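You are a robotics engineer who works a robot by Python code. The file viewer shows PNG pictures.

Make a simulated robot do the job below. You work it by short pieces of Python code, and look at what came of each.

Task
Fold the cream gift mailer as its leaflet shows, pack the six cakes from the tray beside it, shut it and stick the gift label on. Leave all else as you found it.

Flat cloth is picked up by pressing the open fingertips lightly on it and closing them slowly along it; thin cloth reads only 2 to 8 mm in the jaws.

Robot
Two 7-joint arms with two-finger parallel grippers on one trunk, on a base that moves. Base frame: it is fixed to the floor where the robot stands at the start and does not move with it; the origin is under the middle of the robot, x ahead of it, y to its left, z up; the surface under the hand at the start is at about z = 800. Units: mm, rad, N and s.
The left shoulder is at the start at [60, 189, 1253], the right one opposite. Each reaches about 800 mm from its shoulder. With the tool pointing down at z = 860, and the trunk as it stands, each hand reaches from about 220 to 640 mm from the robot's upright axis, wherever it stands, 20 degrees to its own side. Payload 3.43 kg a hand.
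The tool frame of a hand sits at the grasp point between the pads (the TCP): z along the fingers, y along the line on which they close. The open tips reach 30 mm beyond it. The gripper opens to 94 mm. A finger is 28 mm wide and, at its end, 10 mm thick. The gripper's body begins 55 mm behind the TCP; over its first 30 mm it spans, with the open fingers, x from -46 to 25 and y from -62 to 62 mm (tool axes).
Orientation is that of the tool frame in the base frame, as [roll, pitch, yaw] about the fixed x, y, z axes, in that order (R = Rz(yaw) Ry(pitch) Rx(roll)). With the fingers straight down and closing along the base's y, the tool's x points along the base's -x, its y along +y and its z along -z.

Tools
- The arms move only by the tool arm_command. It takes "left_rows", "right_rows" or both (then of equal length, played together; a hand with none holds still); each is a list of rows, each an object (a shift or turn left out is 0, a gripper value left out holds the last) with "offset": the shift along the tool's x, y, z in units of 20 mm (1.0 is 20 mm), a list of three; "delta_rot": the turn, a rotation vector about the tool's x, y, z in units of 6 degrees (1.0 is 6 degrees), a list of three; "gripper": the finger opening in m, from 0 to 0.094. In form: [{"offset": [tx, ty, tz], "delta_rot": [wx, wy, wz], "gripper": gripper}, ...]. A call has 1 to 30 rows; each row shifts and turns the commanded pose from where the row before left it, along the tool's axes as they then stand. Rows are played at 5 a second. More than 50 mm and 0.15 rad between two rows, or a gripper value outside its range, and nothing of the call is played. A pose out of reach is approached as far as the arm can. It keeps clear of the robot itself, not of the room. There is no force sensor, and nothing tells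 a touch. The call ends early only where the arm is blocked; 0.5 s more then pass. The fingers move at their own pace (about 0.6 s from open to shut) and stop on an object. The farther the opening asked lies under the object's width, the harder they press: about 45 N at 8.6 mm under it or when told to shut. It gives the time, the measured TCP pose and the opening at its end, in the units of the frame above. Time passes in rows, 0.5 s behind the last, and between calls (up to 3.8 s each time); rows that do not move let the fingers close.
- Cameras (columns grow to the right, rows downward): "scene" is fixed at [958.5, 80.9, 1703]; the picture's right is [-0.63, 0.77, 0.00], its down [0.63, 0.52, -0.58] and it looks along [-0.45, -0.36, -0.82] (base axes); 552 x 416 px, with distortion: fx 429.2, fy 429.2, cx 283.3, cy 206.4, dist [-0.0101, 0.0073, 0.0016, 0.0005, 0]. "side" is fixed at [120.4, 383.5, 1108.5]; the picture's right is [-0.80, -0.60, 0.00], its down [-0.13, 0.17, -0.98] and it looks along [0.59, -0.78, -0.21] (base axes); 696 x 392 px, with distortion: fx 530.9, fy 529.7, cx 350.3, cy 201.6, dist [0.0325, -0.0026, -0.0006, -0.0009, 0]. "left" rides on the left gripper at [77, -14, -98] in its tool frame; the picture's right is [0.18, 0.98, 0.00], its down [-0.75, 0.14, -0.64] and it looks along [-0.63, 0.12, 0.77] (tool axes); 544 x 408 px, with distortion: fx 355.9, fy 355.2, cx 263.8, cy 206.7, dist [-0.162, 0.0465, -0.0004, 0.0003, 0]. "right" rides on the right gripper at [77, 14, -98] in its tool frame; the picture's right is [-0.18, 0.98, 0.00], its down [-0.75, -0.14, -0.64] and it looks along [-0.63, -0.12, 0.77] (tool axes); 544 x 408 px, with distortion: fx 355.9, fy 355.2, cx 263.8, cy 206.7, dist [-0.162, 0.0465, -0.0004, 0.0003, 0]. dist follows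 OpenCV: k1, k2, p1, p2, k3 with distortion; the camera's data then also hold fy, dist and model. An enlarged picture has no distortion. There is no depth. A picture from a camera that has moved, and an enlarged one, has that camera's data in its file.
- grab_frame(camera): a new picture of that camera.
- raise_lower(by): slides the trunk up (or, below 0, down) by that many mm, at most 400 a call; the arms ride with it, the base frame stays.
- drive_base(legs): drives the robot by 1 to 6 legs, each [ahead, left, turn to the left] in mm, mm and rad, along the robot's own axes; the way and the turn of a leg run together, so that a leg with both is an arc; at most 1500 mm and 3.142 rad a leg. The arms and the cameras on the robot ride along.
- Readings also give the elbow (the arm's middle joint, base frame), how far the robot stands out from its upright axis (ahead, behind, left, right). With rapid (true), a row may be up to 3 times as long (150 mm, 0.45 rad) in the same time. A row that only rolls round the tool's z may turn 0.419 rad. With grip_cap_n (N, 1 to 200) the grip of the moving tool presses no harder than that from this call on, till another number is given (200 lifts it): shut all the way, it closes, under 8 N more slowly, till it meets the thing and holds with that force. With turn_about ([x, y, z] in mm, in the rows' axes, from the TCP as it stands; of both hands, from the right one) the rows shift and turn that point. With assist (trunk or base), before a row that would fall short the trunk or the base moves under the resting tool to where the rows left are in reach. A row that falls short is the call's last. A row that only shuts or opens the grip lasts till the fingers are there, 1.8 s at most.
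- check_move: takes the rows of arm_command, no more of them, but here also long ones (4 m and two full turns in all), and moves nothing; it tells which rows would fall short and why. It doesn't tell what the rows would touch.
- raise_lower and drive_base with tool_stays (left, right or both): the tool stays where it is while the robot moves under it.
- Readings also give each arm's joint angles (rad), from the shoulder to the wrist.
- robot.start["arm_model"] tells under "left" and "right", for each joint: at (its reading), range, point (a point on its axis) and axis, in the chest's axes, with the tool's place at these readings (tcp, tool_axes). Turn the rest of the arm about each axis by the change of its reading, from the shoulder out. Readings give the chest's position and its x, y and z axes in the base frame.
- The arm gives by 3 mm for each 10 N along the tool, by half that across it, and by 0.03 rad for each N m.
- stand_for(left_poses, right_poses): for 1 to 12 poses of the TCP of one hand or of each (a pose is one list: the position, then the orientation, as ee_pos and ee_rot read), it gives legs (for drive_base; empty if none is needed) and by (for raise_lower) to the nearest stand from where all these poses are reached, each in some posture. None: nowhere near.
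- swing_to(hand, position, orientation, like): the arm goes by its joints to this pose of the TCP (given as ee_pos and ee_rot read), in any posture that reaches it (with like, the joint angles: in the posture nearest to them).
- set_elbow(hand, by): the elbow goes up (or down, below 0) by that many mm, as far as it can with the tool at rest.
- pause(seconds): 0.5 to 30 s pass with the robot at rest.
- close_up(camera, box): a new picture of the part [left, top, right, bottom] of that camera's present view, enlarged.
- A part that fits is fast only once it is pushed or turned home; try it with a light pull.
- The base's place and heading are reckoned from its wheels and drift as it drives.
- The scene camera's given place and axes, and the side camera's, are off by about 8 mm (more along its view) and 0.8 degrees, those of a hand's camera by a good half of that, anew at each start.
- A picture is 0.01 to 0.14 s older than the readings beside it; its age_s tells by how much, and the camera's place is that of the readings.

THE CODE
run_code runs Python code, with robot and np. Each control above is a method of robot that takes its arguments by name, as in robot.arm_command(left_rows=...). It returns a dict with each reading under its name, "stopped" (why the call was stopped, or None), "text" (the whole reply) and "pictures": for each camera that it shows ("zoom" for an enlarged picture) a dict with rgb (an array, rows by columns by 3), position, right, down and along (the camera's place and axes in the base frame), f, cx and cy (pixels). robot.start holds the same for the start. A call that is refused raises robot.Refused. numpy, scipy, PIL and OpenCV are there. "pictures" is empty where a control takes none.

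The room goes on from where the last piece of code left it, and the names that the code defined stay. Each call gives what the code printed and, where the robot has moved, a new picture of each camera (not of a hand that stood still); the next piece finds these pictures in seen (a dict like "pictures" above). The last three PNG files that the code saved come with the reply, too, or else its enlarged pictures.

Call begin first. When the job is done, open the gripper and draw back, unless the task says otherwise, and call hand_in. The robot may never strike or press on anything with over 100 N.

Request:
begin()

```text
The code runs in /workdir/runs/start0.
t: 0.0
left_ee_pos: [458.3, 54.5, 1109.4]
left_ee_rot: [3.14, 0.002, 3.141]
left_gripper_width: 93.9
left_joint angles: [-0.328, 0.515, 0.199, 1.672, -0.002, 0.752, 0.33]
left_elbow: [255.4, 123.6, 1487.3]
right_ee_pos: [319.6, -263.8, 1058.2]
right_ee_rot: [-3.141, -0.002, 3.141]
right_gripper_width: 94.3
right_joint angles: [0.278, 0.016, 0.742, 2.009, 0.0, 0.375, -0.278]
right_elbow: [191.4, -225.6, 1502.6]
trunk travel left (down, up): [-825.0, 165.0]
robot x, y, heading: [4.2, -0.9, -0.0]
stands out: [510.0, 230.0, 271.0, 325.0]
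chest position: [1.8, -0.6, 1252.4]
chest axes: [[1.0, 0.0, -0.0014], [0.0, 1.0, 0.0006], [0.0014, -0.0006, 1.0]]
at 0 s; pictures: scene, right, left, side
```

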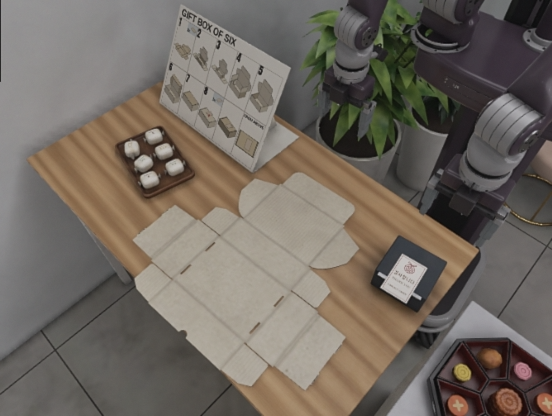

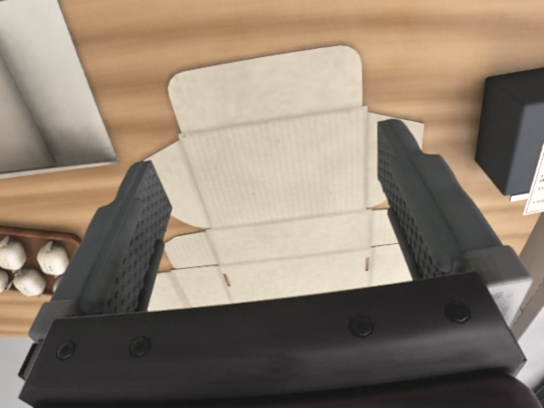

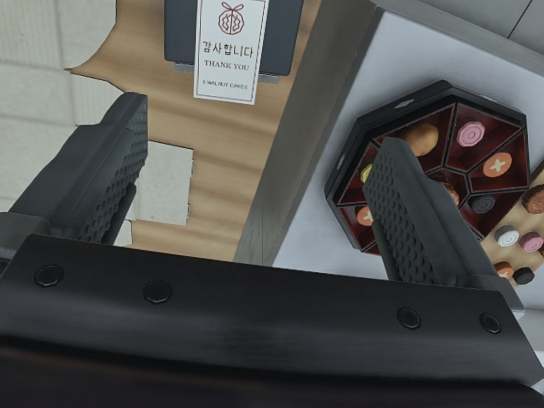

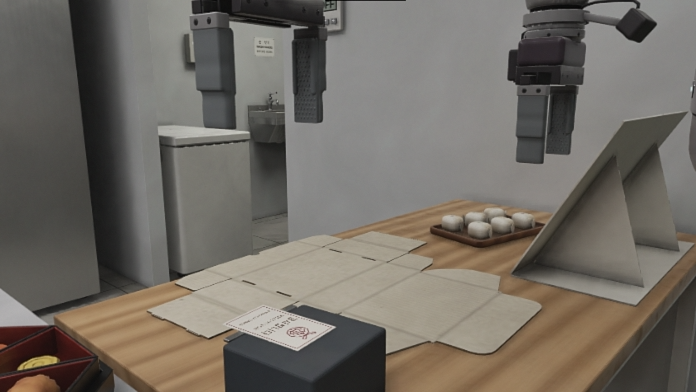

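```python
from PIL import Image
def save(p,name):
    Image.fromarray(p['rgb']).save(name)
r=robot.close_up(camera='scene', box=[150,0,300,175])
z=r['pictures']['zoom']; print(z['rgb'].shape, {k:v for k,v in z.items() if k!='rgb'})
save(z,'leaf.png')
r=robot.close_up(camera='scene', box=[120,160,380,400])
z=r['pictures']['zoom']; print(z['rgb'].shape, {k:v for k,v in z.items() if k!='rgb'})
save(z,'mailer.png')
print(robot.start.keys())
print(robot.start['arm_model'])
for k,v in robot.start['pictures'].items(): print(k,{a:b for a,b in v.items() if a!='rgb'})
```

```text
(417, 552, 3) {'position': array([ 958.5,   80.9, 1703. ]), 'right': array([-0.6323,  0.7748,  0.    ]), 'down': array([ 0.6333,  0.5168, -0.5761]), 'along': array([-0.4463, -0.3642, -0.8174]), 'f': 1016.3, 'cx': 414.7, 'cy': 491.4, 'age_s': 0.041}
(417, 552, 3) {'position': array([ 958.5,   80.9, 1703. ]), 'right': array([-0.6323,  0.7748,  0.    ]), 'down': array([ 0.6333,  0.5168, -0.5761]), 'along': array([-0.4463, -0.3642, -0.8174]), 'f': 745.2, 'cx': 334.0, 'cy': 80.9, 'age_s': 0.041}
dict_keys(['stopped', 'text', 't', 'left_ee_pos', 'left_ee_rot', 'left_gripper_width', 'left_joint angles', 'left_elbow', 'right_ee_pos', 'right_ee_rot', 'right_gripper_width', 'right_joint angles', 'right_elbow', 'trunk travel left (down, up)', 'robot x, y, heading', 'stands out', 'chest position', 'chest axes', 'pictures', 'arm_model'])
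{'left': {'at': [-0.32777, 0.51557, 0.19914, 1.6715, -0.00175, 0.75311, 0.32934], 'range': [[-2.25147, 2.25147], [-0.31416, 2.70526], [-0.45379, 1.65806], [0.03491, 2.56563], [-2.86234, 2.86234], [-2.00713, 0.95993], [-3.00197, 3.00197]], 'point': [[58.4, 189.5, -99.6], [58.2, 189.6, 0.4], [132.2, 164.5, 138.6], [255.3, 122.6, 236.0], [335.5, 95.3, 196.9], [455.0, 54.7, 63.1], [455.3, 54.6, -6.9]], 'axis': [[-0.0014, 0.0006, 1.0], [0.322, 0.9468, -0.0001], [0.322, 0.9468, -0.0001], [0.322, 0.9468, -0.0001], [-0.65, 0.2211, 0.727], [0.3231, 0.9464, 0.0011], [-0.0038, 0.0002, 1.0]], 'slides': [False, False, False, False, False, False, False], 'tcp': [455.8, 54.6, -141.9], 'tool_axes': [[-1.0, -0.0003, -0.0038], [-0.0003, 1.0, -0.0002], [0.0038, -0.0002, -1.0]]}, 'right': {'at': [0.27716, 0.01658, 0.74107, 2.00818, 0.0, 0.37542, -0.27716], 'range': [[-2.25147, 2.25147], [-0.31416, 2.70526], [-0.45379, 1.65806], [0.03491, 2.56563], [-2.86234, 2.86234], [-2.00713, 0.95993], [-3.00197, 3.00197]], 'point': [[58.4, -188.1, -99.4], [58.2, -188.1, 0.6], [60.5, -188.7, 159.3], [189.6, -225.4, 251.1], [251.2, -243.0, 183.4], [316.4, -261.5, 12.4], [316.6, -261.6, -57.6]], 'axis': [[0.0014, -0.0006, -1.0], [0.2737, 0.9618, -0.0002], [0.2737, 0.9618, -0.0002], [0.2737, 0.9618, -0.0002], [0.3543, -0.101, -0.9296], [0.2736, 0.9618, -0.0002], [0.0018, -0.0007, -1.0]], 'slides': [False, False, False, False, False, False, False], 'tcp': [316.8, -261.7, -192.6], 'tool_axes': [[-1.0, 0.0, -0.0018], [0.0, 1.0, -0.0007], [0.0018, -0.0007, -1.0]]}}
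scene {'position': array([ 958.5,   80.9, 1703. ]), 'right': array([-0.6323,  0.7748,  0.    ]), 'down': array([ 0.6333,  0.5168, -0.5761]), 'along': array([-0.4463, -0.3642, -0.8174]), 'f': 429.2, 'cx': 283.3, 'cy': 206.4, 'fy': 429.2, 'dist': array([-0.0101,  0.0073,  0.0016,  0.0005,  0.    ]), 'model': 'radial', 'age_s': 0.041}
right {'position': array([ 243.8, -248.6, 1156.9]), 'right': array([1.840e-01, 9.829e-01, 9.000e-04]), 'down': array([ 0.7538, -0.1417,  0.6416]), 'along': array([ 0.6308, -0.1174, -0.767 ]), 'f': 355.9, 'cx': 263.8, 'cy': 206.7, 'fy': 355.2, 'dist': array([-0.162 ,  0.0465, -0.0004,  0.0003,  0.    ]), 'model': 'radial', 'age_s': 0.04}
left {'position': array([ 382.3,   39.2, 1206.4]), 'right': array([-1.853e-01,  9.827e-01,  1.000e-04]), 'down': array([0.7526, 0.1418, 0.6431]), 'along': array([ 0.6319,  0.1192, -0.7658]), 'f': 355.9, 'cx': 263.8, 'cy': 206.7, 'fy': 355.2, 'dist': array([-0.162 ,  0.0465, -0.0004,  0.0003,  0.    ]), 'model': 'radial', 'age_s': 0.036}
side {'position': array([ 120.4,  383.5, 1108.5]), 'right': array([-0.7991, -0.6012,  0.    ]), 'down': array([-0.1256,  0.1669, -0.9779]), 'along': array([ 0.588 , -0.7815, -0.2089]), 'f': 530.9, 'cx': 350.3, 'cy': 201.6, 'fy': 529.7, 'dist': array([ 0.0325, -0.0026, -0.0006, -0.0009,  0.    ]), 'model': 'radial', 'age_s': 0.021}
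at 0 s; pictures: leaf.png, mailer.png
```

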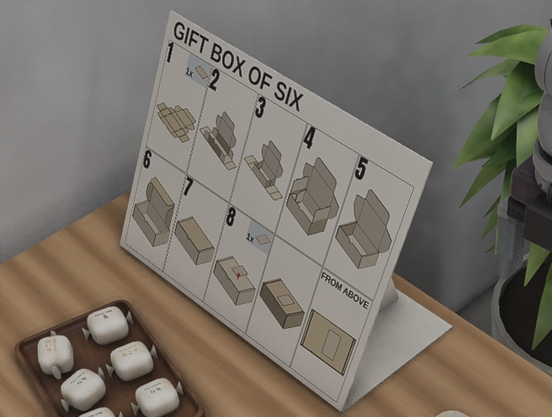

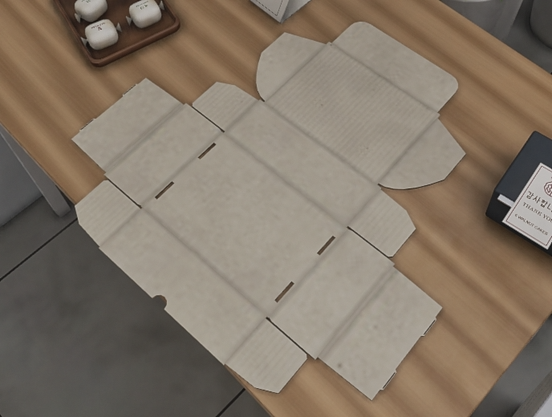

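```python
def zoom(cam,box,name=None,up=1):
    r=robot.close_up(camera=cam, box=[int(b) for b in box])
    z=r['pictures']['zoom']
    if name:
        im=Image.fromarray(z['rgb'])
        if up!=1: im=im.resize((im.width*up,im.height*up),Image.LANCZOS)
        im.save(name)
    return z
zoom('scene',[165,15,245,80],'a.png',2)
zoom('scene',[215,50,295,115],'b.png',2)
zoom('scene',[155,60,235,130],'c.png',2)
```

```text
at 0 s; pictures: a.png, b.png, c.png
```

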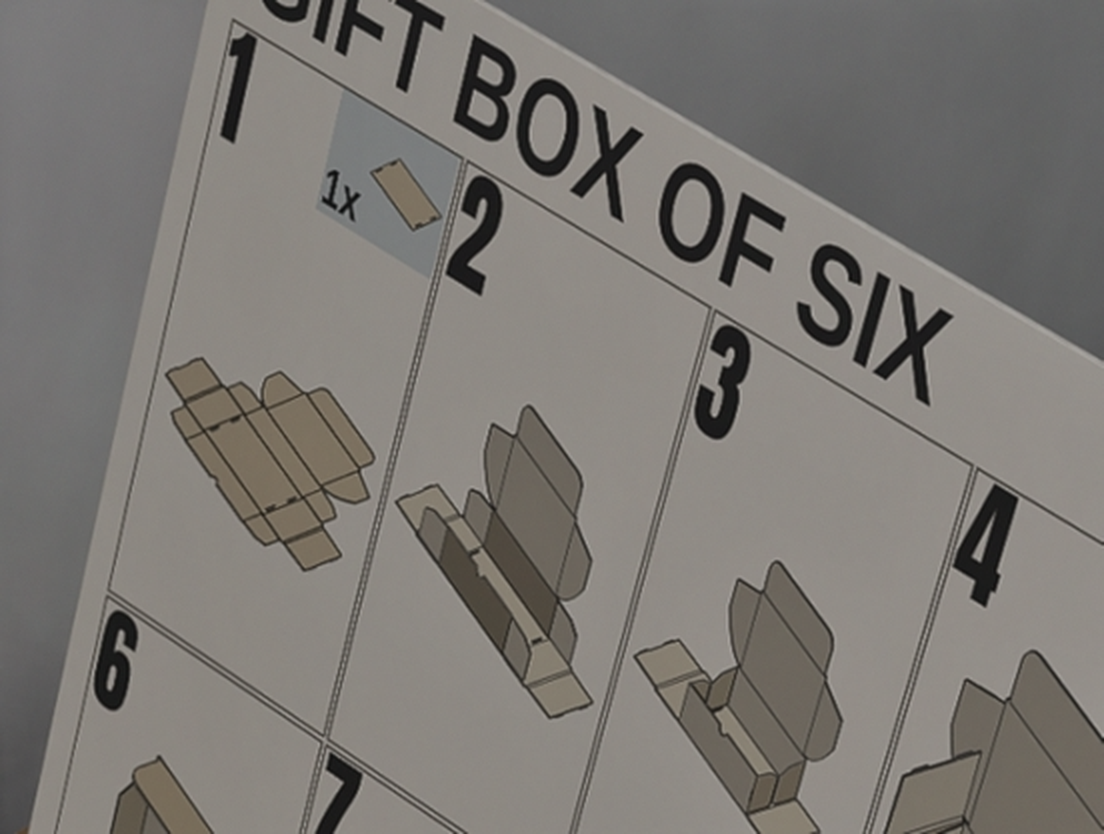

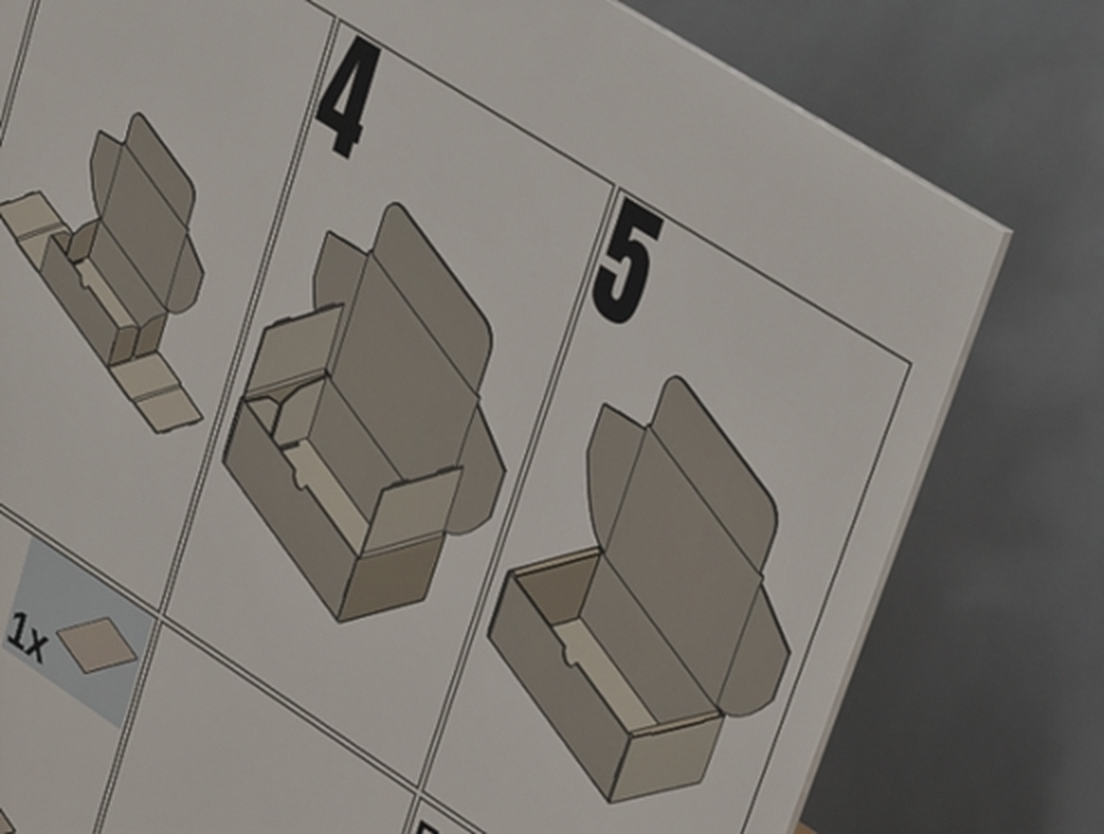

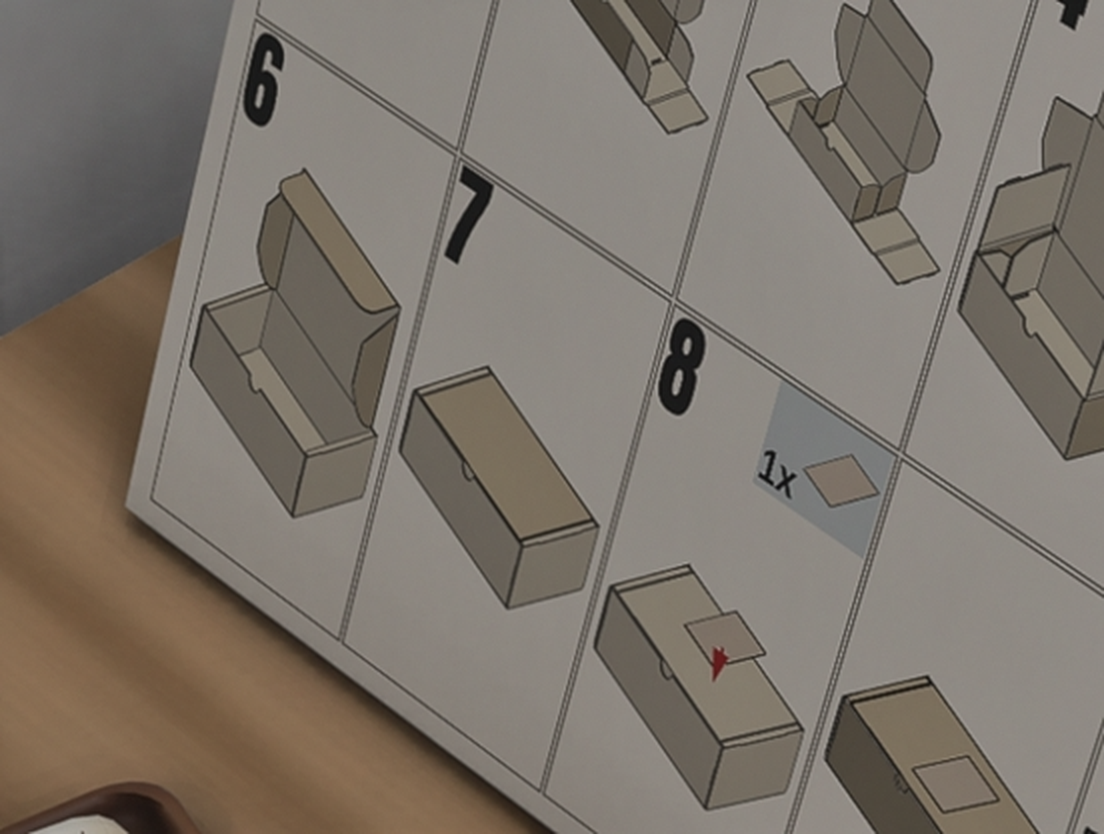

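```python
zoom('scene',[195,90,285,170],'a.png',2)
zoom('scene',[360,225,460,315],'b.png',2)
zoom('scene',[105,115,205,205],'c.png',2)
```

```text
at 0 s; pictures: a.png, b.png, c.png
```

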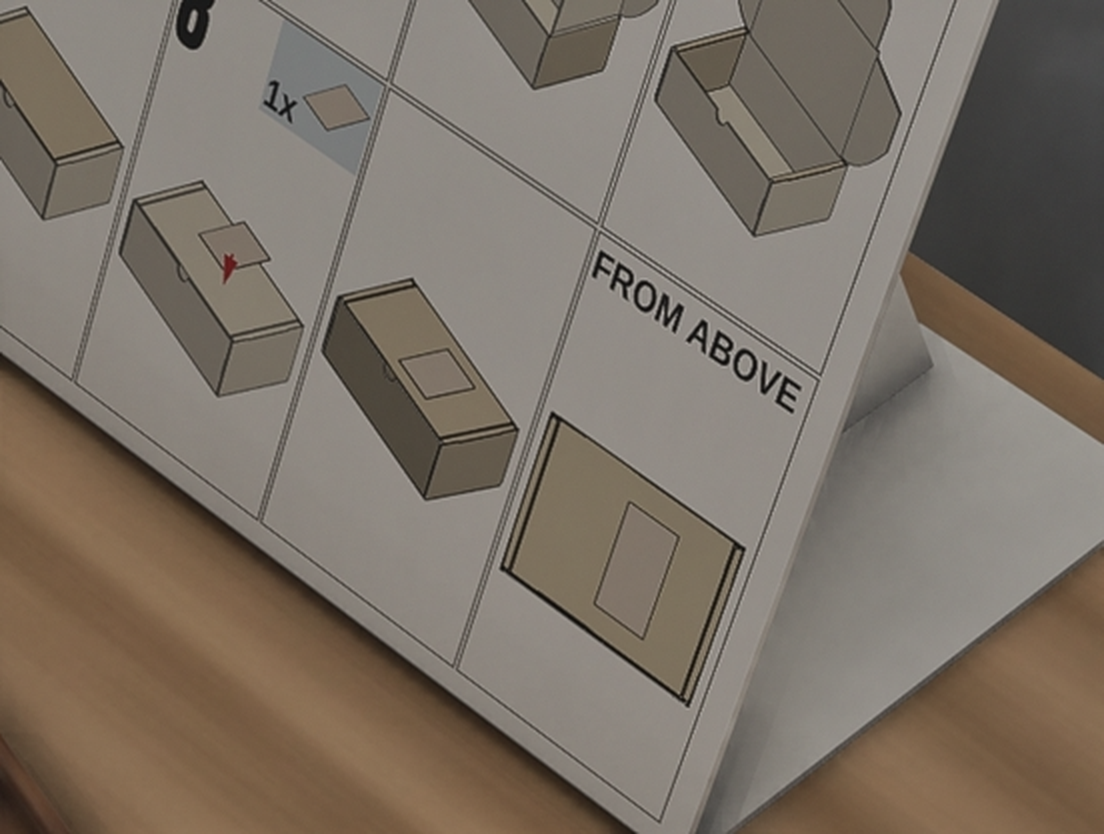

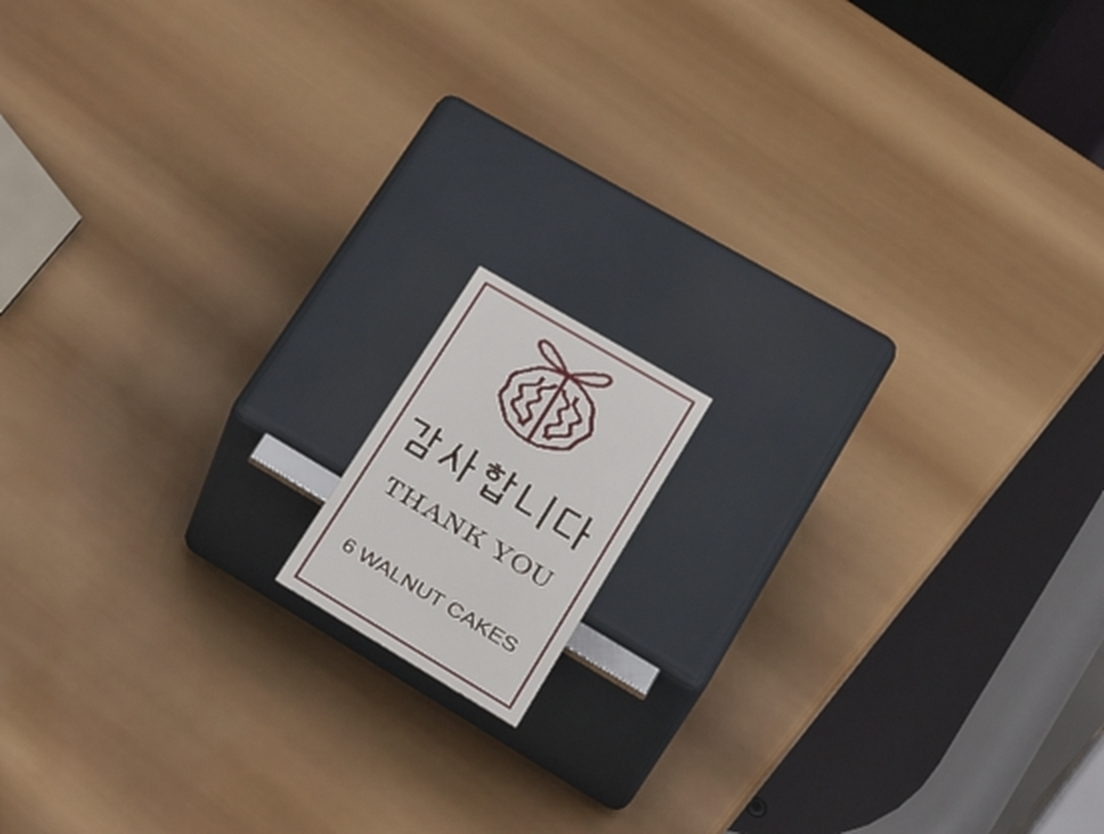

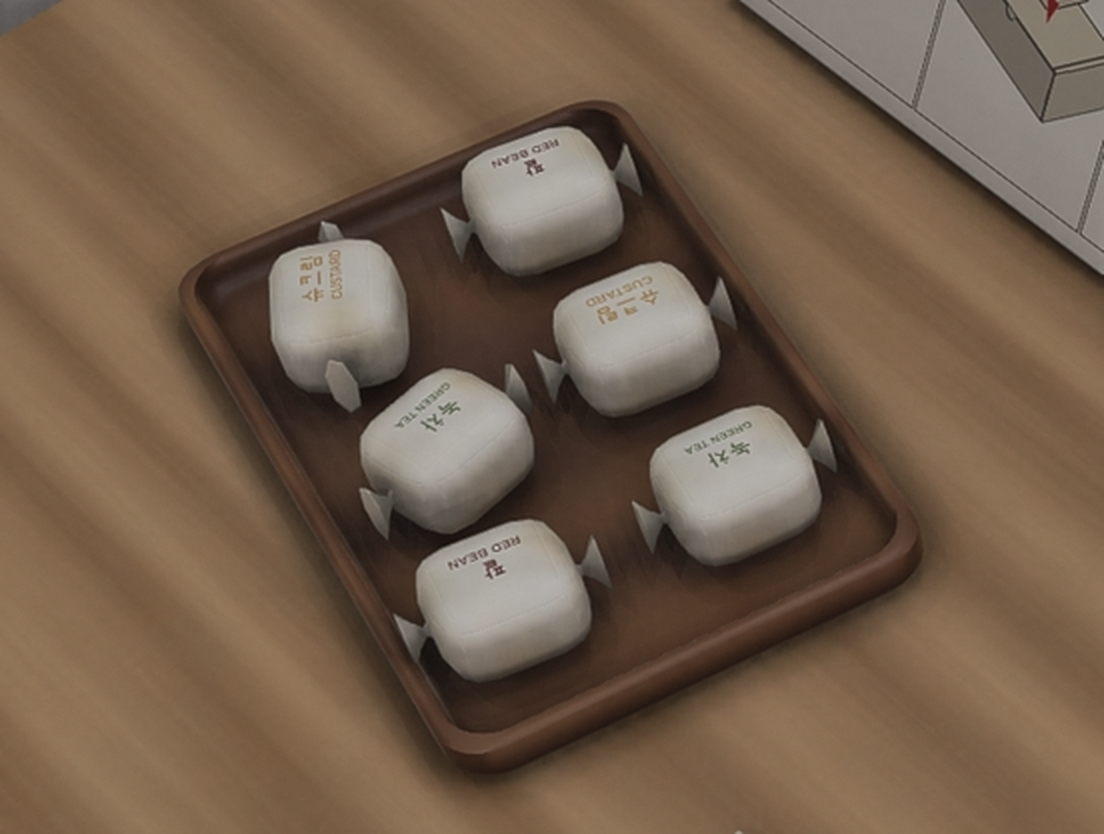

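```python
import cv2
from scipy.spatial.transform import Rotation as Rot
np.set_printoptions(precision=3,suppress=True,linewidth=160)
def proj(p,P):
    P=np.asarray(P,float); d=P-p['position']
    x=d@p['right']; y=d@p['down']; z=d@p['along']
    x=x/z;y=y/z
    if 'dist' in p and p['dist'] is not None:
        k1,k2,p1,p2,k3=p['dist']; r2=x*x+y*y
        f=1+k1*r2+k2*r2*r2+k3*r2**3
        x,y=x*f+2*p1*x*y+p2*(r2+2*x*x), y*f+p1*(r2+2*y*y)+2*p2*x*y
    return np.stack([p['f']*x+p['cx'],p.get('fy',p['f'])*y+p['cy']],-1)
def ray(p,uv):
    u,v=uv
    x=(u-p['cx'])/p['f']; y=(v-p['cy'])/p.get('fy',p['f'])
    if 'dist' in p and p['dist'] is not None:
        K=np.eye(3)
        x,y=cv2.undistortPoints(np.array([[[x,y]]],float),K,np.array(p['dist'],float))[0,0]
    d=x*p['right']+y*p['down']+p['along']
    return d/np.linalg.norm(d)
def onz(p,uv,z):
    d=ray(p,uv); t=(z-p['position'][2])/d[2]
    return p['position']+t*d
def tri(obs):
    A=np.zeros((3,3));b=np.zeros(3)
    for p,uv in obs:
        d=ray(p,uv);M=np.eye(3)-np.outer(d,d);A+=M;b+=M@p['position']
    X=np.linalg.solve(A,b)
    res=[np.linalg.norm(np.cross(X-p['position'],ray(p,uv))) for p,uv in obs]
    return X,np.array(res)
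def ortho(p,x0,x1,y0,y1,z,s=2,name=None,grid=50):
    # picture: up = +x, right = -y (robot's view)
    xs=np.arange(x1,x0,-1/s); ys=np.arange(y1,y0,-1/s)
    Y,X=np.meshgrid(ys,xs)
    P=np.stack([X,Y,np.full_like(X,z)],-1)
    uv=proj(p,P).astype(np.float32)
    im=cv2.remap(np.ascontiguousarray(p['rgb']),uv[...,0],uv[...,1],cv2.INTER_CUBIC)
    if grid:
        ov=im.copy()
        for gx in np.arange(np.ceil(x0/grid)*grid,x1,grid):
            r=int(round((x1-gx)*s)); cv2.line(ov,(0,r),(im.shape[1],r),(0,255,255),1); cv2.putText(im,str(int(gx)),(2,r-2),0,0.45,(255,255,0),1);cv2.putText(ov,str(int(gx)),(2,r-2),0,0.45,(255,255,0),1)
        for gy in np.arange(np.ceil(y0/grid)*grid,y1,grid):
            c=int(round((y1-gy)*s)); cv2.line(ov,(c,0),(c,im.shape[0]),(0,255,255),1); cv2.putText(im,str(int(gy)),(c+2,12),0,0.45,(255,255,0),1);cv2.putText(ov,str(int(gy)),(c+2,12),0,0.45,(255,255,0),1)
        im=cv2.addWeighted(im,0.75,ov,0.25,0)
    if name: Image.fromarray(im).save(name)
    return im
S0=robot.start['pictures']
ortho(S0['scene'],150,850,-850,250,800,s=1.2,name='a.png')
zm=zoom('scene',[120,160,380,400])
ortho(zm,250,780,-520,40,801,s=2,name='b.png')
```

```text
at 0 s; pictures: a.png, b.png
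```

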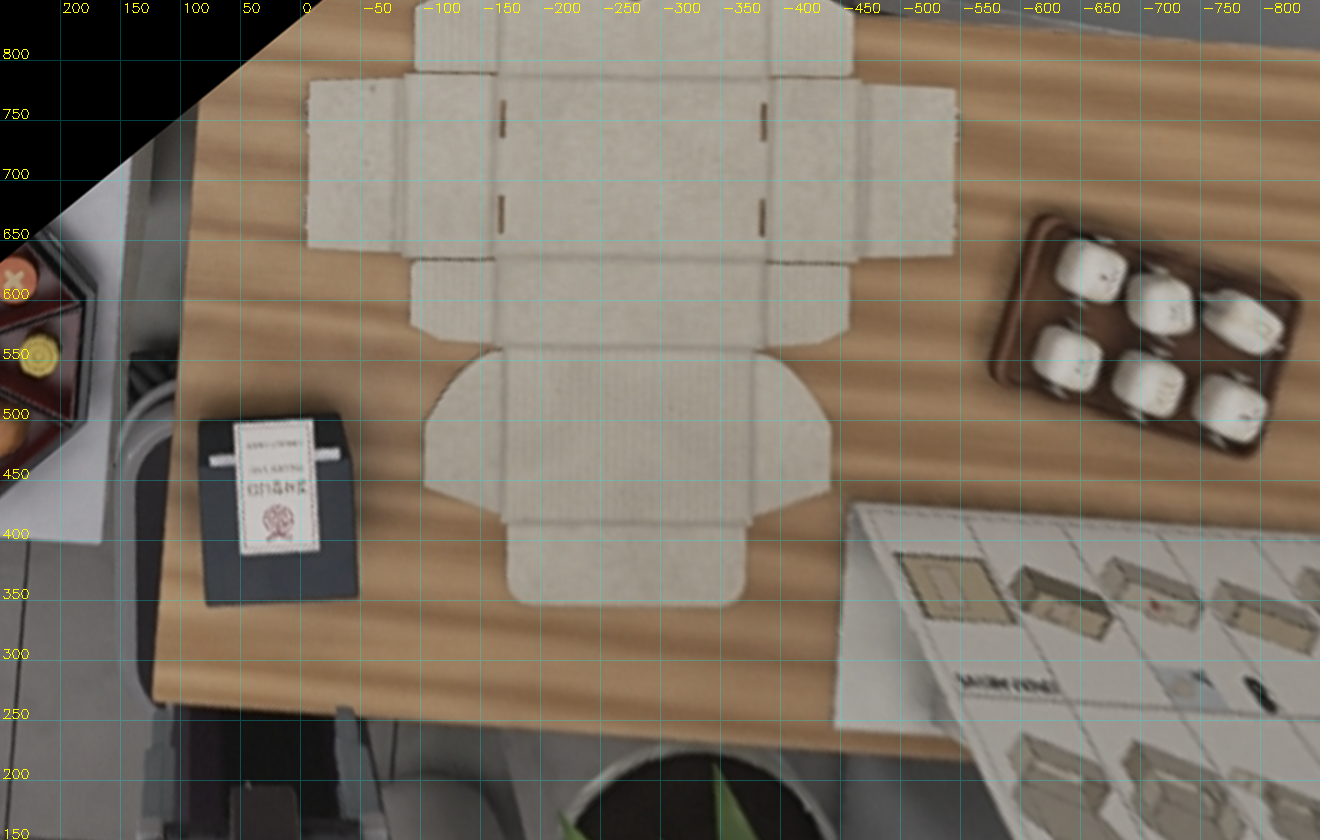

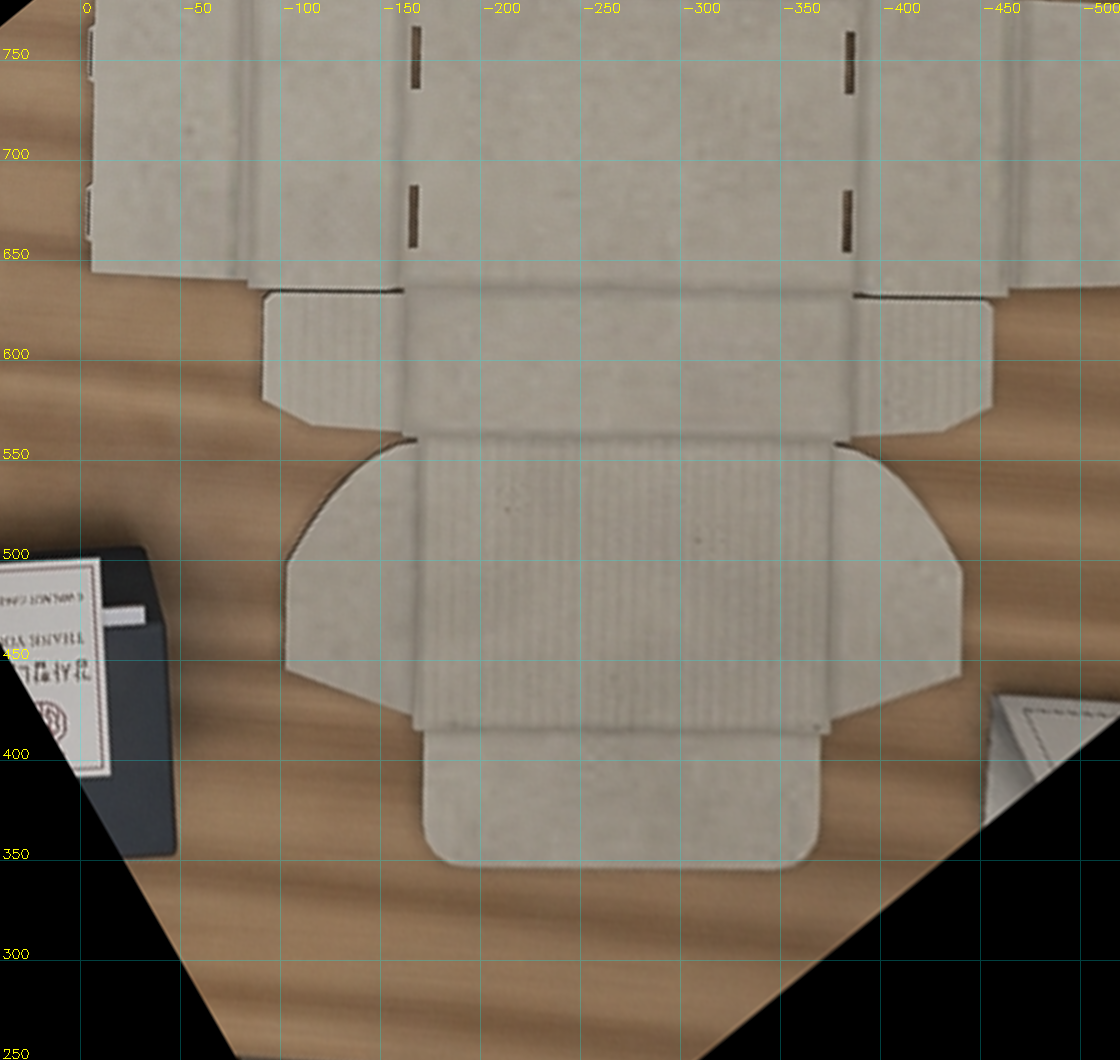

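```python
def big(p,name,k=2):
    im=Image.fromarray(p['rgb']); im.resize((im.width*k,im.height*k),Image.BICUBIC).save(name)
big(S0['scene'],'a.png',2); big(S0['side'],'b.png',2); big(S0['right'],'c.png',2)
```

```text
at 0 s; pictures: a.png, b.png, c.png
```

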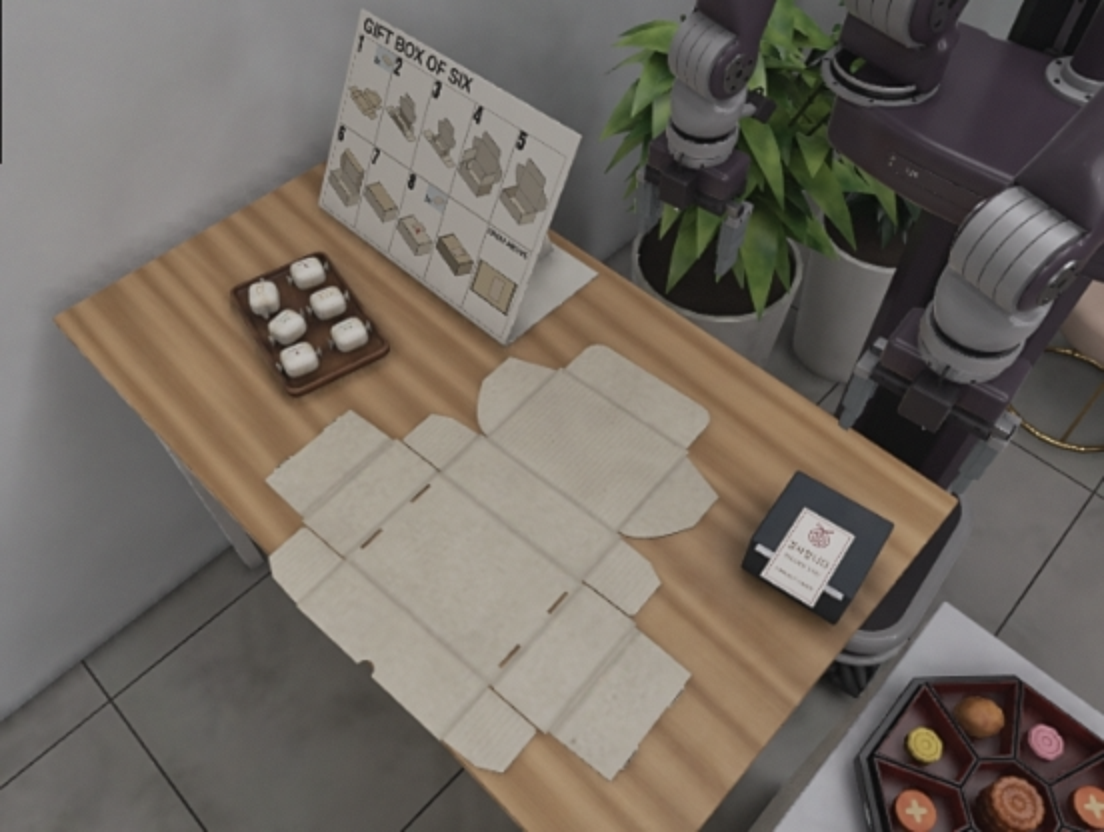

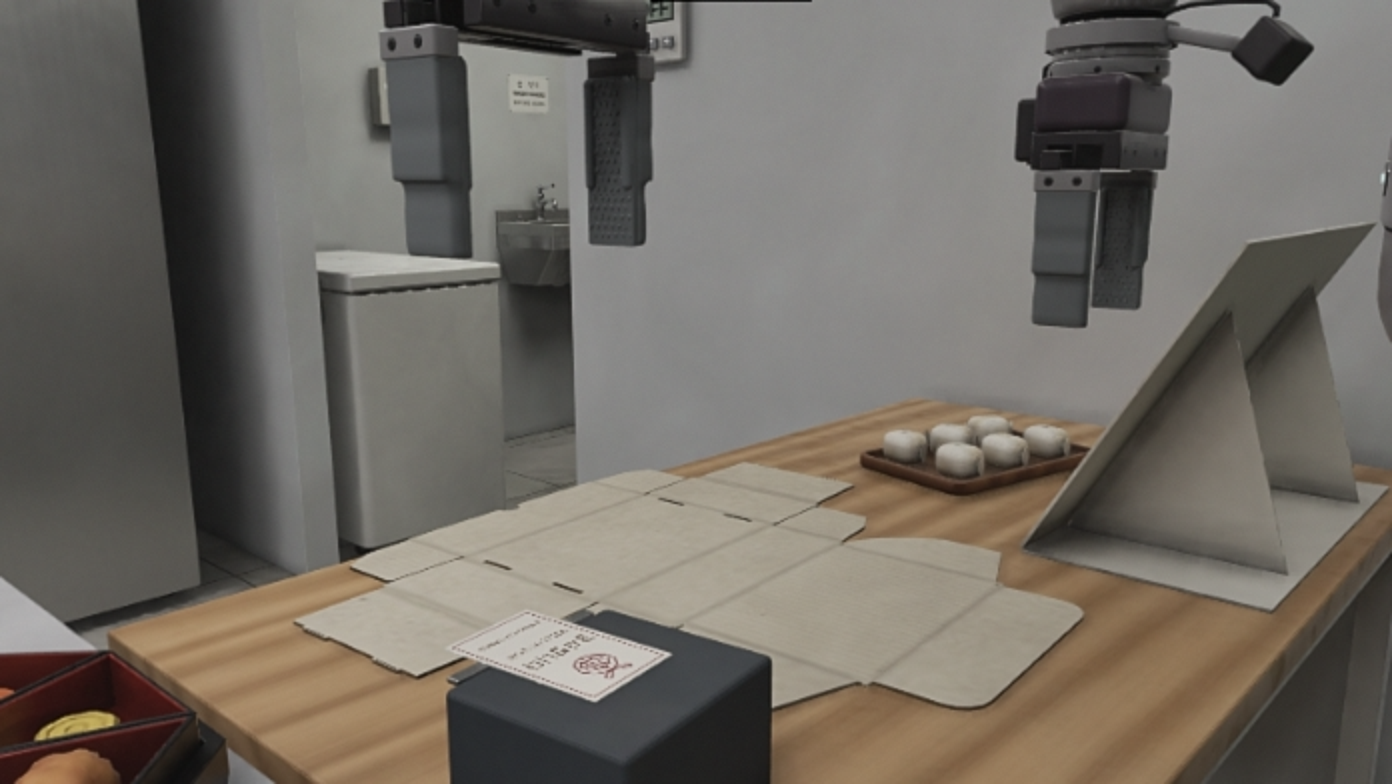

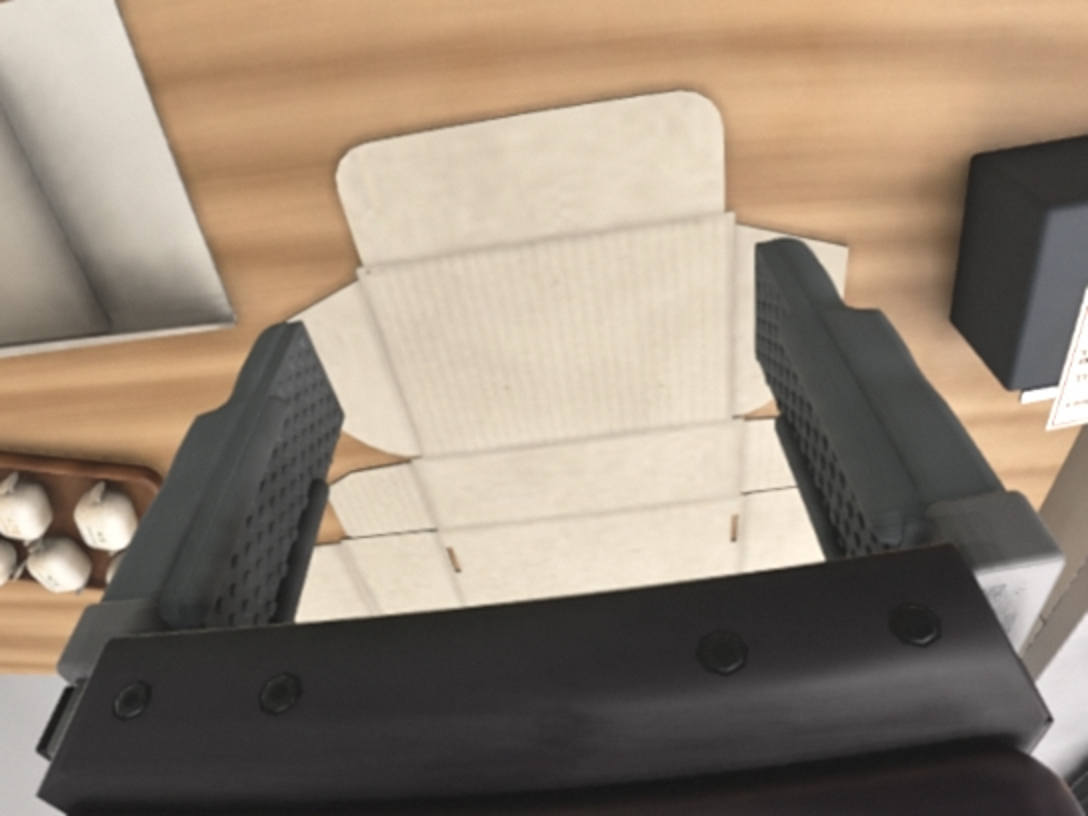

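```python
h=lambda u,v,k=2:((u+0.5)/k-0.5,(v+0.5)/k-0.5)
sc,sd,rt,lf=S0['scene'],S0['side'],S0['right'],S0['left']
for a,b,c in [((422,493),(737,518),(454,559)),((372,539),(671,501),None),((557,602),(567,587),(734,528)),((510,656),(498,566),None),((690,449),(865,684),(735,212)),((565,367),(1000,584),(358,268)),((717,496),None,(848,246))]:
    o=[(sc,h(*a))]
    if b: o.append((sd,h(*b))); print('sc-sd',tri(o))
    if c: print('sc-rt',tri([(sc,h(*a)),(rt,h(*c))]))
    if b and c: print('sd-rt',tri([(sd,h(*b)),(rt,h(*c))]))
    print()
print(robot.start['text'])
```

```text
sc-sd (array([ 663.352, -388.271,  796.035]), array([3.832, 3.832]))
sc-rt (array([ 668.532, -384.334,  803.742]), array([3.036, 3.036]))
sd-rt (array([ 662.906, -387.232,  802.967]), array([5.427, 5.427]))

sc-sd (array([ 744.419, -390.426,  796.542]), array([4.582, 4.582]))

sc-sd (array([ 669.352, -170.404,  797.352]), array([2.416, 2.416]))
sc-rt (array([ 673.578, -167.925,  804.374]), array([1.539, 1.539]))
sd-rt (array([ 669.729, -170.4  ,  802.387]), array([4.528, 4.528]))

sc-sd (array([ 748.365, -171.161,  796.222]), array([2.906, 2.906]))

sc-sd (array([ 408.313, -169.114,  797.079]), array([0.544, 0.544]))
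sc-rt (array([ 414.659, -167.452,  805.834]), array([1.278, 1.278]))
sd-rt (array([ 412.583, -168.719,  799.629]), array([5.162, 5.162]))

sc-sd (array([ 404.258, -374.962,  797.723]), array([2.876, 2.876]))
sc-rt (array([ 410.67 , -373.031,  804.173]), array([3.229, 3.229]))
sd-rt (array([ 408.079, -378.164,  800.209]), array([5.021, 5.021]))

sc-rt (array([ 447.25 , -103.836,  802.849]), array([0.047, 0.047]))

t: 0.0
left_ee_pos: [458.3, 54.5, 1109.4]
left_ee_rot: [3.14, 0.002, 3.141]
left_gripper_width: 93.9
left_joint angles: [-0.328, 0.515, 0.199, 1.672, -0.002, 0.752, 0.33]
left_elbow: [255.4, 123.6, 1487.3]
right_ee_pos: [319.6, -263.8, 1058.2]
right_ee_rot: [-3.141, -0.002, 3.141]
right_gripper_width: 94.3
right_joint angles: [0.278, 0.016, 0.742, 2.009, 0.0, 0.375, -0.278]
right_elbow: [191.4, -225.6, 1502.6]
trunk travel left (down, up): [-825.0, 165.0]
robot x, y, heading: [4.2, -0.9, -0.0]
stands out: [510.0, 230.0, 271.0, 325.0]
chest position: [1.8, -0.6, 1252.4]
chest axes: [[1.0, 0.0, -0.0014], [0.0, 1.0, 0.0006], [0.0014, -0.0006, 1.0]]
at 0 s; pictures: none, as the robot has not moved
```

```python
lib = r'''
import numpy as np, cv2
from PIL import Image
from scipy.spatial.transform import Rotation as Rot, Slerp
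AM=robot.start['arm_model']
ST=dict(robot.start)
def upd(r):
    for k,v in r.items():
        if k not in('pictures',): ST[k]=v
    return r
def pose(hd):
    return np.array(ST[hd+'_ee_pos'],float), Rot.from_euler('xyz',ST[hd+'_ee_rot']).as_matrix()
def unit(v):
    v=np.array(v,float); return v/np.linalg.norm(v)
def RZY(z,y):
    z=unit(z); y=np.array(y,float); y=unit(y-z*(y@z)); return np.stack([np.cross(y,z),y,z],1)
def RZX(z,x):
    z=unit(z); x=np.array(x,float); x=unit(x-z*(x@z)); return np.stack([x,np.cross(z,x),z],1)
def rv(ax,deg): return Rot.from_rotvec(unit(ax)*np.radians(deg)).as_matrix()
def down(yaw=0): return rv([0,0,1],yaw)@np.diag([-1.,1,-1])
def eul(R): return [float(a) for a in Rot.from_matrix(R).as_euler('xyz')]
def chest():
    return np.array(ST['chest position'],float), np.array(ST['chest axes'],float).T
def _rot(a,t):
    K=np.array([[0,-a[2],a[1]],[a[2],0,-a[0]],[-a[1],a[0],0]]); return np.eye(3)+np.sin(t)*K+(1-np.cos(t))*K@K
def fk(hd,q,ch=None):
    m=AM[hd]; c,C=ch if ch is not None else chest()
    R=C.copy(); t=c.copy(); pts=[];axs=[]
    for i in range(7):
        a=unit(m['axis'][i]); p=np.array(m['point'][i])
        pts.append(R@p+t); axs.append(R@a)
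        Ri=_rot(a,q[i]-m['at'][i]); t=t+R@(p-Ri@p); R=R@Ri
    return R@np.array(m['tcp'])+t, R@np.array(m['tool_axes']).T, np.array(pts), np.array(axs)
def ik(hd,p,R,q0=None,ch=None,it=150,marg=0.03):
    m=AM[hd]; lo,hi=np.array(m['range']).T; lo=lo+marg;hi=hi-marg
    q=np.array(q0 if q0 is not None else ST[hd+'_joint angles'],float)
    for k in range(it):
        P,Q,pts,axs=fk(hd,q,ch)
        e=np.r_[(p-P)/300,Rot.from_matrix(R@Q.T).as_rotvec()]
        if np.linalg.norm(e)<5e-4: break
        J=np.vstack([np.cross(axs,P-pts).T/300,axs.T])
        act=np.ones(7,bool)
        for _ in range(3):
            Ja=J*act; dq=Ja.T@np.linalg.solve(Ja@Ja.T+1e-3*np.eye(6),e)
            bad=((q>=hi-1e-6)&(dq>0))|((q<=lo+1e-6)&(dq<0))
            if not bad.any(): break
            act&=~bad
        n=np.abs(dq).max()
        if n>0.3: dq*=0.3/n
        q=np.clip(q+dq,lo,hi)
    return q,np.linalg.norm(e[:3])*300,np.degrees(np.linalg.norm(e[3:]))
CMD={hd:pose(hd) for hd in('left','right')}
def sync(hd=None):
    for k in ([hd] if hd else ['left','right']): CMD[k]=pose(k)
def interp(p0,R0,p1,R1,n):
    w=Rot.from_matrix(R0.T@R1).as_rotvec()
    return [(p0+(p1-p0)*(i/n),R0@Rot.from_rotvec(w*i/n).as_matrix()) for i in range(1,n+1)]
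def nsteps(p0,R0,p1,R1,v,w):
    return max(1,int(np.ceil(max(np.linalg.norm(p1-p0)/v,Rot.from_matrix(R0.T@R1).magnitude()/w)-1e-6)))
def torows(p,R,path):
    rows=[]
    for it in path:
        p1,R1=it[0],it[1]
        row={'offset':[float(a) for a in R.T@(p1-p)/20],'delta_rot':[float(a) for a in np.degrees(Rot.from_matrix(R.T@R1).as_rotvec())/6]}
        if len(it)>2 and it[2] is not None: row['gripper']=float(it[2])/1000
        rows.append(row); p,R=p1,R1
    return rows
def report(hd):
    p,R=pose(hd); pc,Rc=CMD[hd]
    print(hd,'t',ST.get('t'),'pos',p.round(1),'err',(p-pc).round(1),'rerr',np.degrees(Rot.from_matrix(R@Rc.T).as_rotvec()).round(1),'grip',ST[hd+'_gripper_width'],'q',np.array(ST[hd+'_joint angles']).round(2))
def play(left=None,right=None,quiet=False,**kw):
    paths={k:v for k,v in(('left',left),('right',right)) if v}
    n=max(len(v) for v in paths.values())
    for k in paths: paths[k]=list(paths[k])+[paths[k][-1][:2]]*(n-len(paths[k]))
    ok=True
    for i in range(0,n,30):
        a={k+'_rows':torows(*CMD[k],v[i:i+30]) for k,v in paths.items()}
        r=upd(robot.arm_command(**a,**kw))
        globals()['LAST']=r
        for k,v in paths.items(): CMD[k]=v[i:i+30][-1][:2]
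        if r['stopped']:
            print('STOPPED',r['stopped']); 
            for k in paths: report(k); sync(k)
            return False
    if not quiet:
        for k in paths: report(k)
    return ok
def mk(hd,wps,v=30,w=0.13,start=None):
    p,R=start if start is not None else CMD[hd]; out=[]
    for wp in wps:
        p1=p if wp[0] is None else np.array(wp[0],float)
        R1=R if len(wp)<2 or wp[1] is None else wp[1]
        seg=interp(p,R,p1,R1,nsteps(p,R,p1,R1,v,w))
        if len(wp)>2 and wp[2] is not None: seg=[s+(wp[2],) for s in seg]
        out+=seg; p,R=p1,R1
    return out
def go(hd,p=None,R=None,g=None,v=30,w=0.13,**kw):
    return play(**{hd:mk(hd,[(p,R,g)],v,w)},**kw)
def via(hd,wps,v=30,w=0.13,**kw):
    return play(**{hd:mk(hd,wps,v,w)},**kw)
def rel(hd,d,v=30,**kw):
    return go(hd,CMD[hd][0]+np.array(d,float),v=v,**kw)
def grip(hd,g,n=2,**kw):
    p,R=CMD[hd]; return play(**{hd:[(p,R,g)]+[(p,R)]*(n-1)},**kw)
def chk(hd,wps):
    p,R=CMD[hd]; path=[(np.array(a[0],float),a[1]) for a in wps]
    r=robot.check_move(**{hd+'_rows':torows(p,R,path)}); return r['text']
def frame(cam):
    r=robot.grab_frame(camera=cam); return r['pictures'][cam]
'''
open('lib.py','w').write(lib); exec(lib)
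for hd in('left','right'):
    P,Q,pts,axs=fk(hd,ST[hd+'_joint angles']); print(P,pose(hd)[0]); print(pts)
# look around: right hand turned so that its camera looks to the right / behind
print(chk('right',[([320,-264,1150],down(0)),([250,-330,1200],down(-90))]))
```

```text
[ 457.532   53.975 1110.077] [ 458.3   54.5 1109.4]
[[  60.061  188.96  1152.832]
 [  60.001  189.    1252.832]
 [ 134.114  163.825 1390.958]
 [ 257.275  121.861 1488.253]
 [ 337.422   94.563 1449.042]
 [ 456.752   54.007 1315.077]
 [ 457.045   53.93  1245.077]]
[ 317.794 -262.266 1059.   ] [ 319.6 -263.8 1058.2]
[[  60.061 -188.64  1152.805]
 [  60.001 -188.7   1252.806]
 [  62.434 -189.372 1411.504]
 [ 191.662 -226.245 1503.054]
 [ 253.076 -243.834 1435.182]
 [ 317.829 -262.231 1264.001]
 [ 317.88  -262.275 1194.001]]
every row is in reach
at 0 s; pictures: scene, side
```

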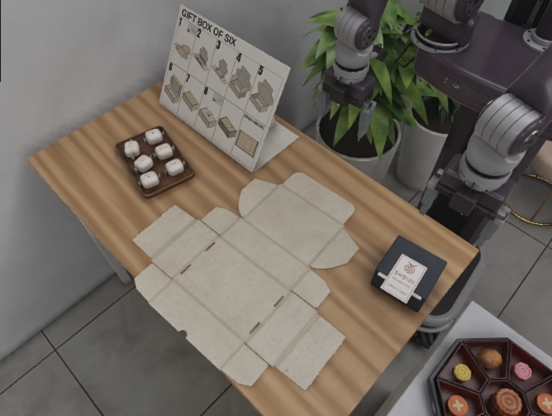

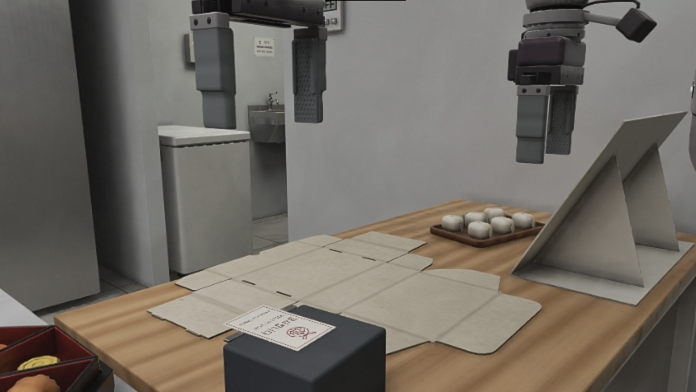

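```python
play(left=mk('left',[([420,120,1180],down(0)),([400,100,1200],down(-70)),([400,100,1200],down(-140))]),
     right=mk('right',[([330,-264,1200],down(0)),([330,-264,1200],down(-70)),([330,-264,1200],down(-140))]))
V1=dict(LAST['pictures'])
```

```text
left t 6.3 pos [ 399.8  100.3 1200.4] err [-0.2  0.3  0.4] rerr [-0.2 -0.1 -0.1] grip 93.9 q [-0.26  0.15  0.25  1.85  0.    0.88 -2.19]
right t 6.3 pos [ 328.3 -261.7 1201.2] err [-1.7  2.3  1.2] rerr [-0.1 -0.3 -0. ] grip 94.3 q [ 0.26 -0.15  0.42  2.03  0.    0.84  2.18]
at 6 s; pictures: scene, right, left, side
```

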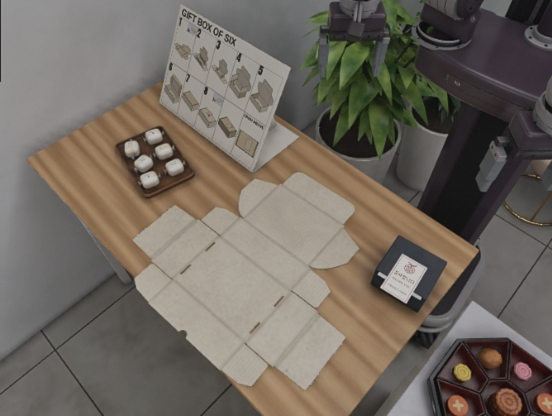

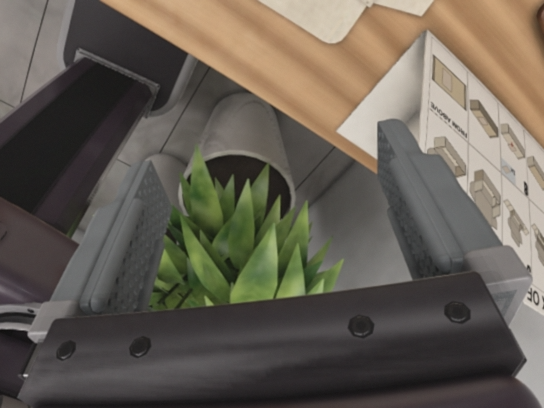

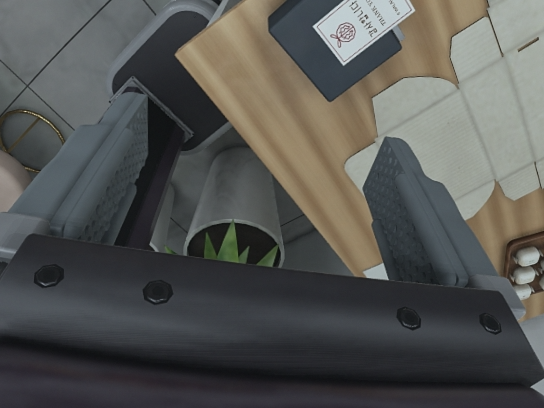

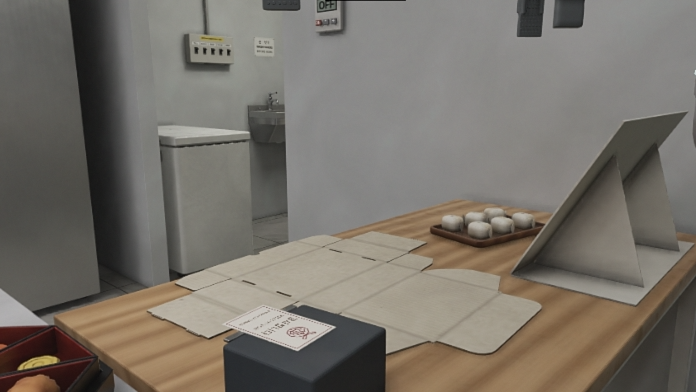

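```python
for k in ('left','right'): V1[k]=seen[k]
ims=[ortho(p,-500,600,-900,500,0,s=0.5,grid=100) for p in (seen['right'],seen['left'],seen['scene'])]
Image.fromarray(np.vstack([np.hstack(ims[:2]),np.hstack([ims[2],ims[2]*0])])).save('a.png')
z1=zoom('right',[40,0,340,225],'b.png',2)
z2=zoom('left',[60,0,360,280],'c.png',2)
```

```text
at 6 s; pictures: a.png, b.png, c.png
```

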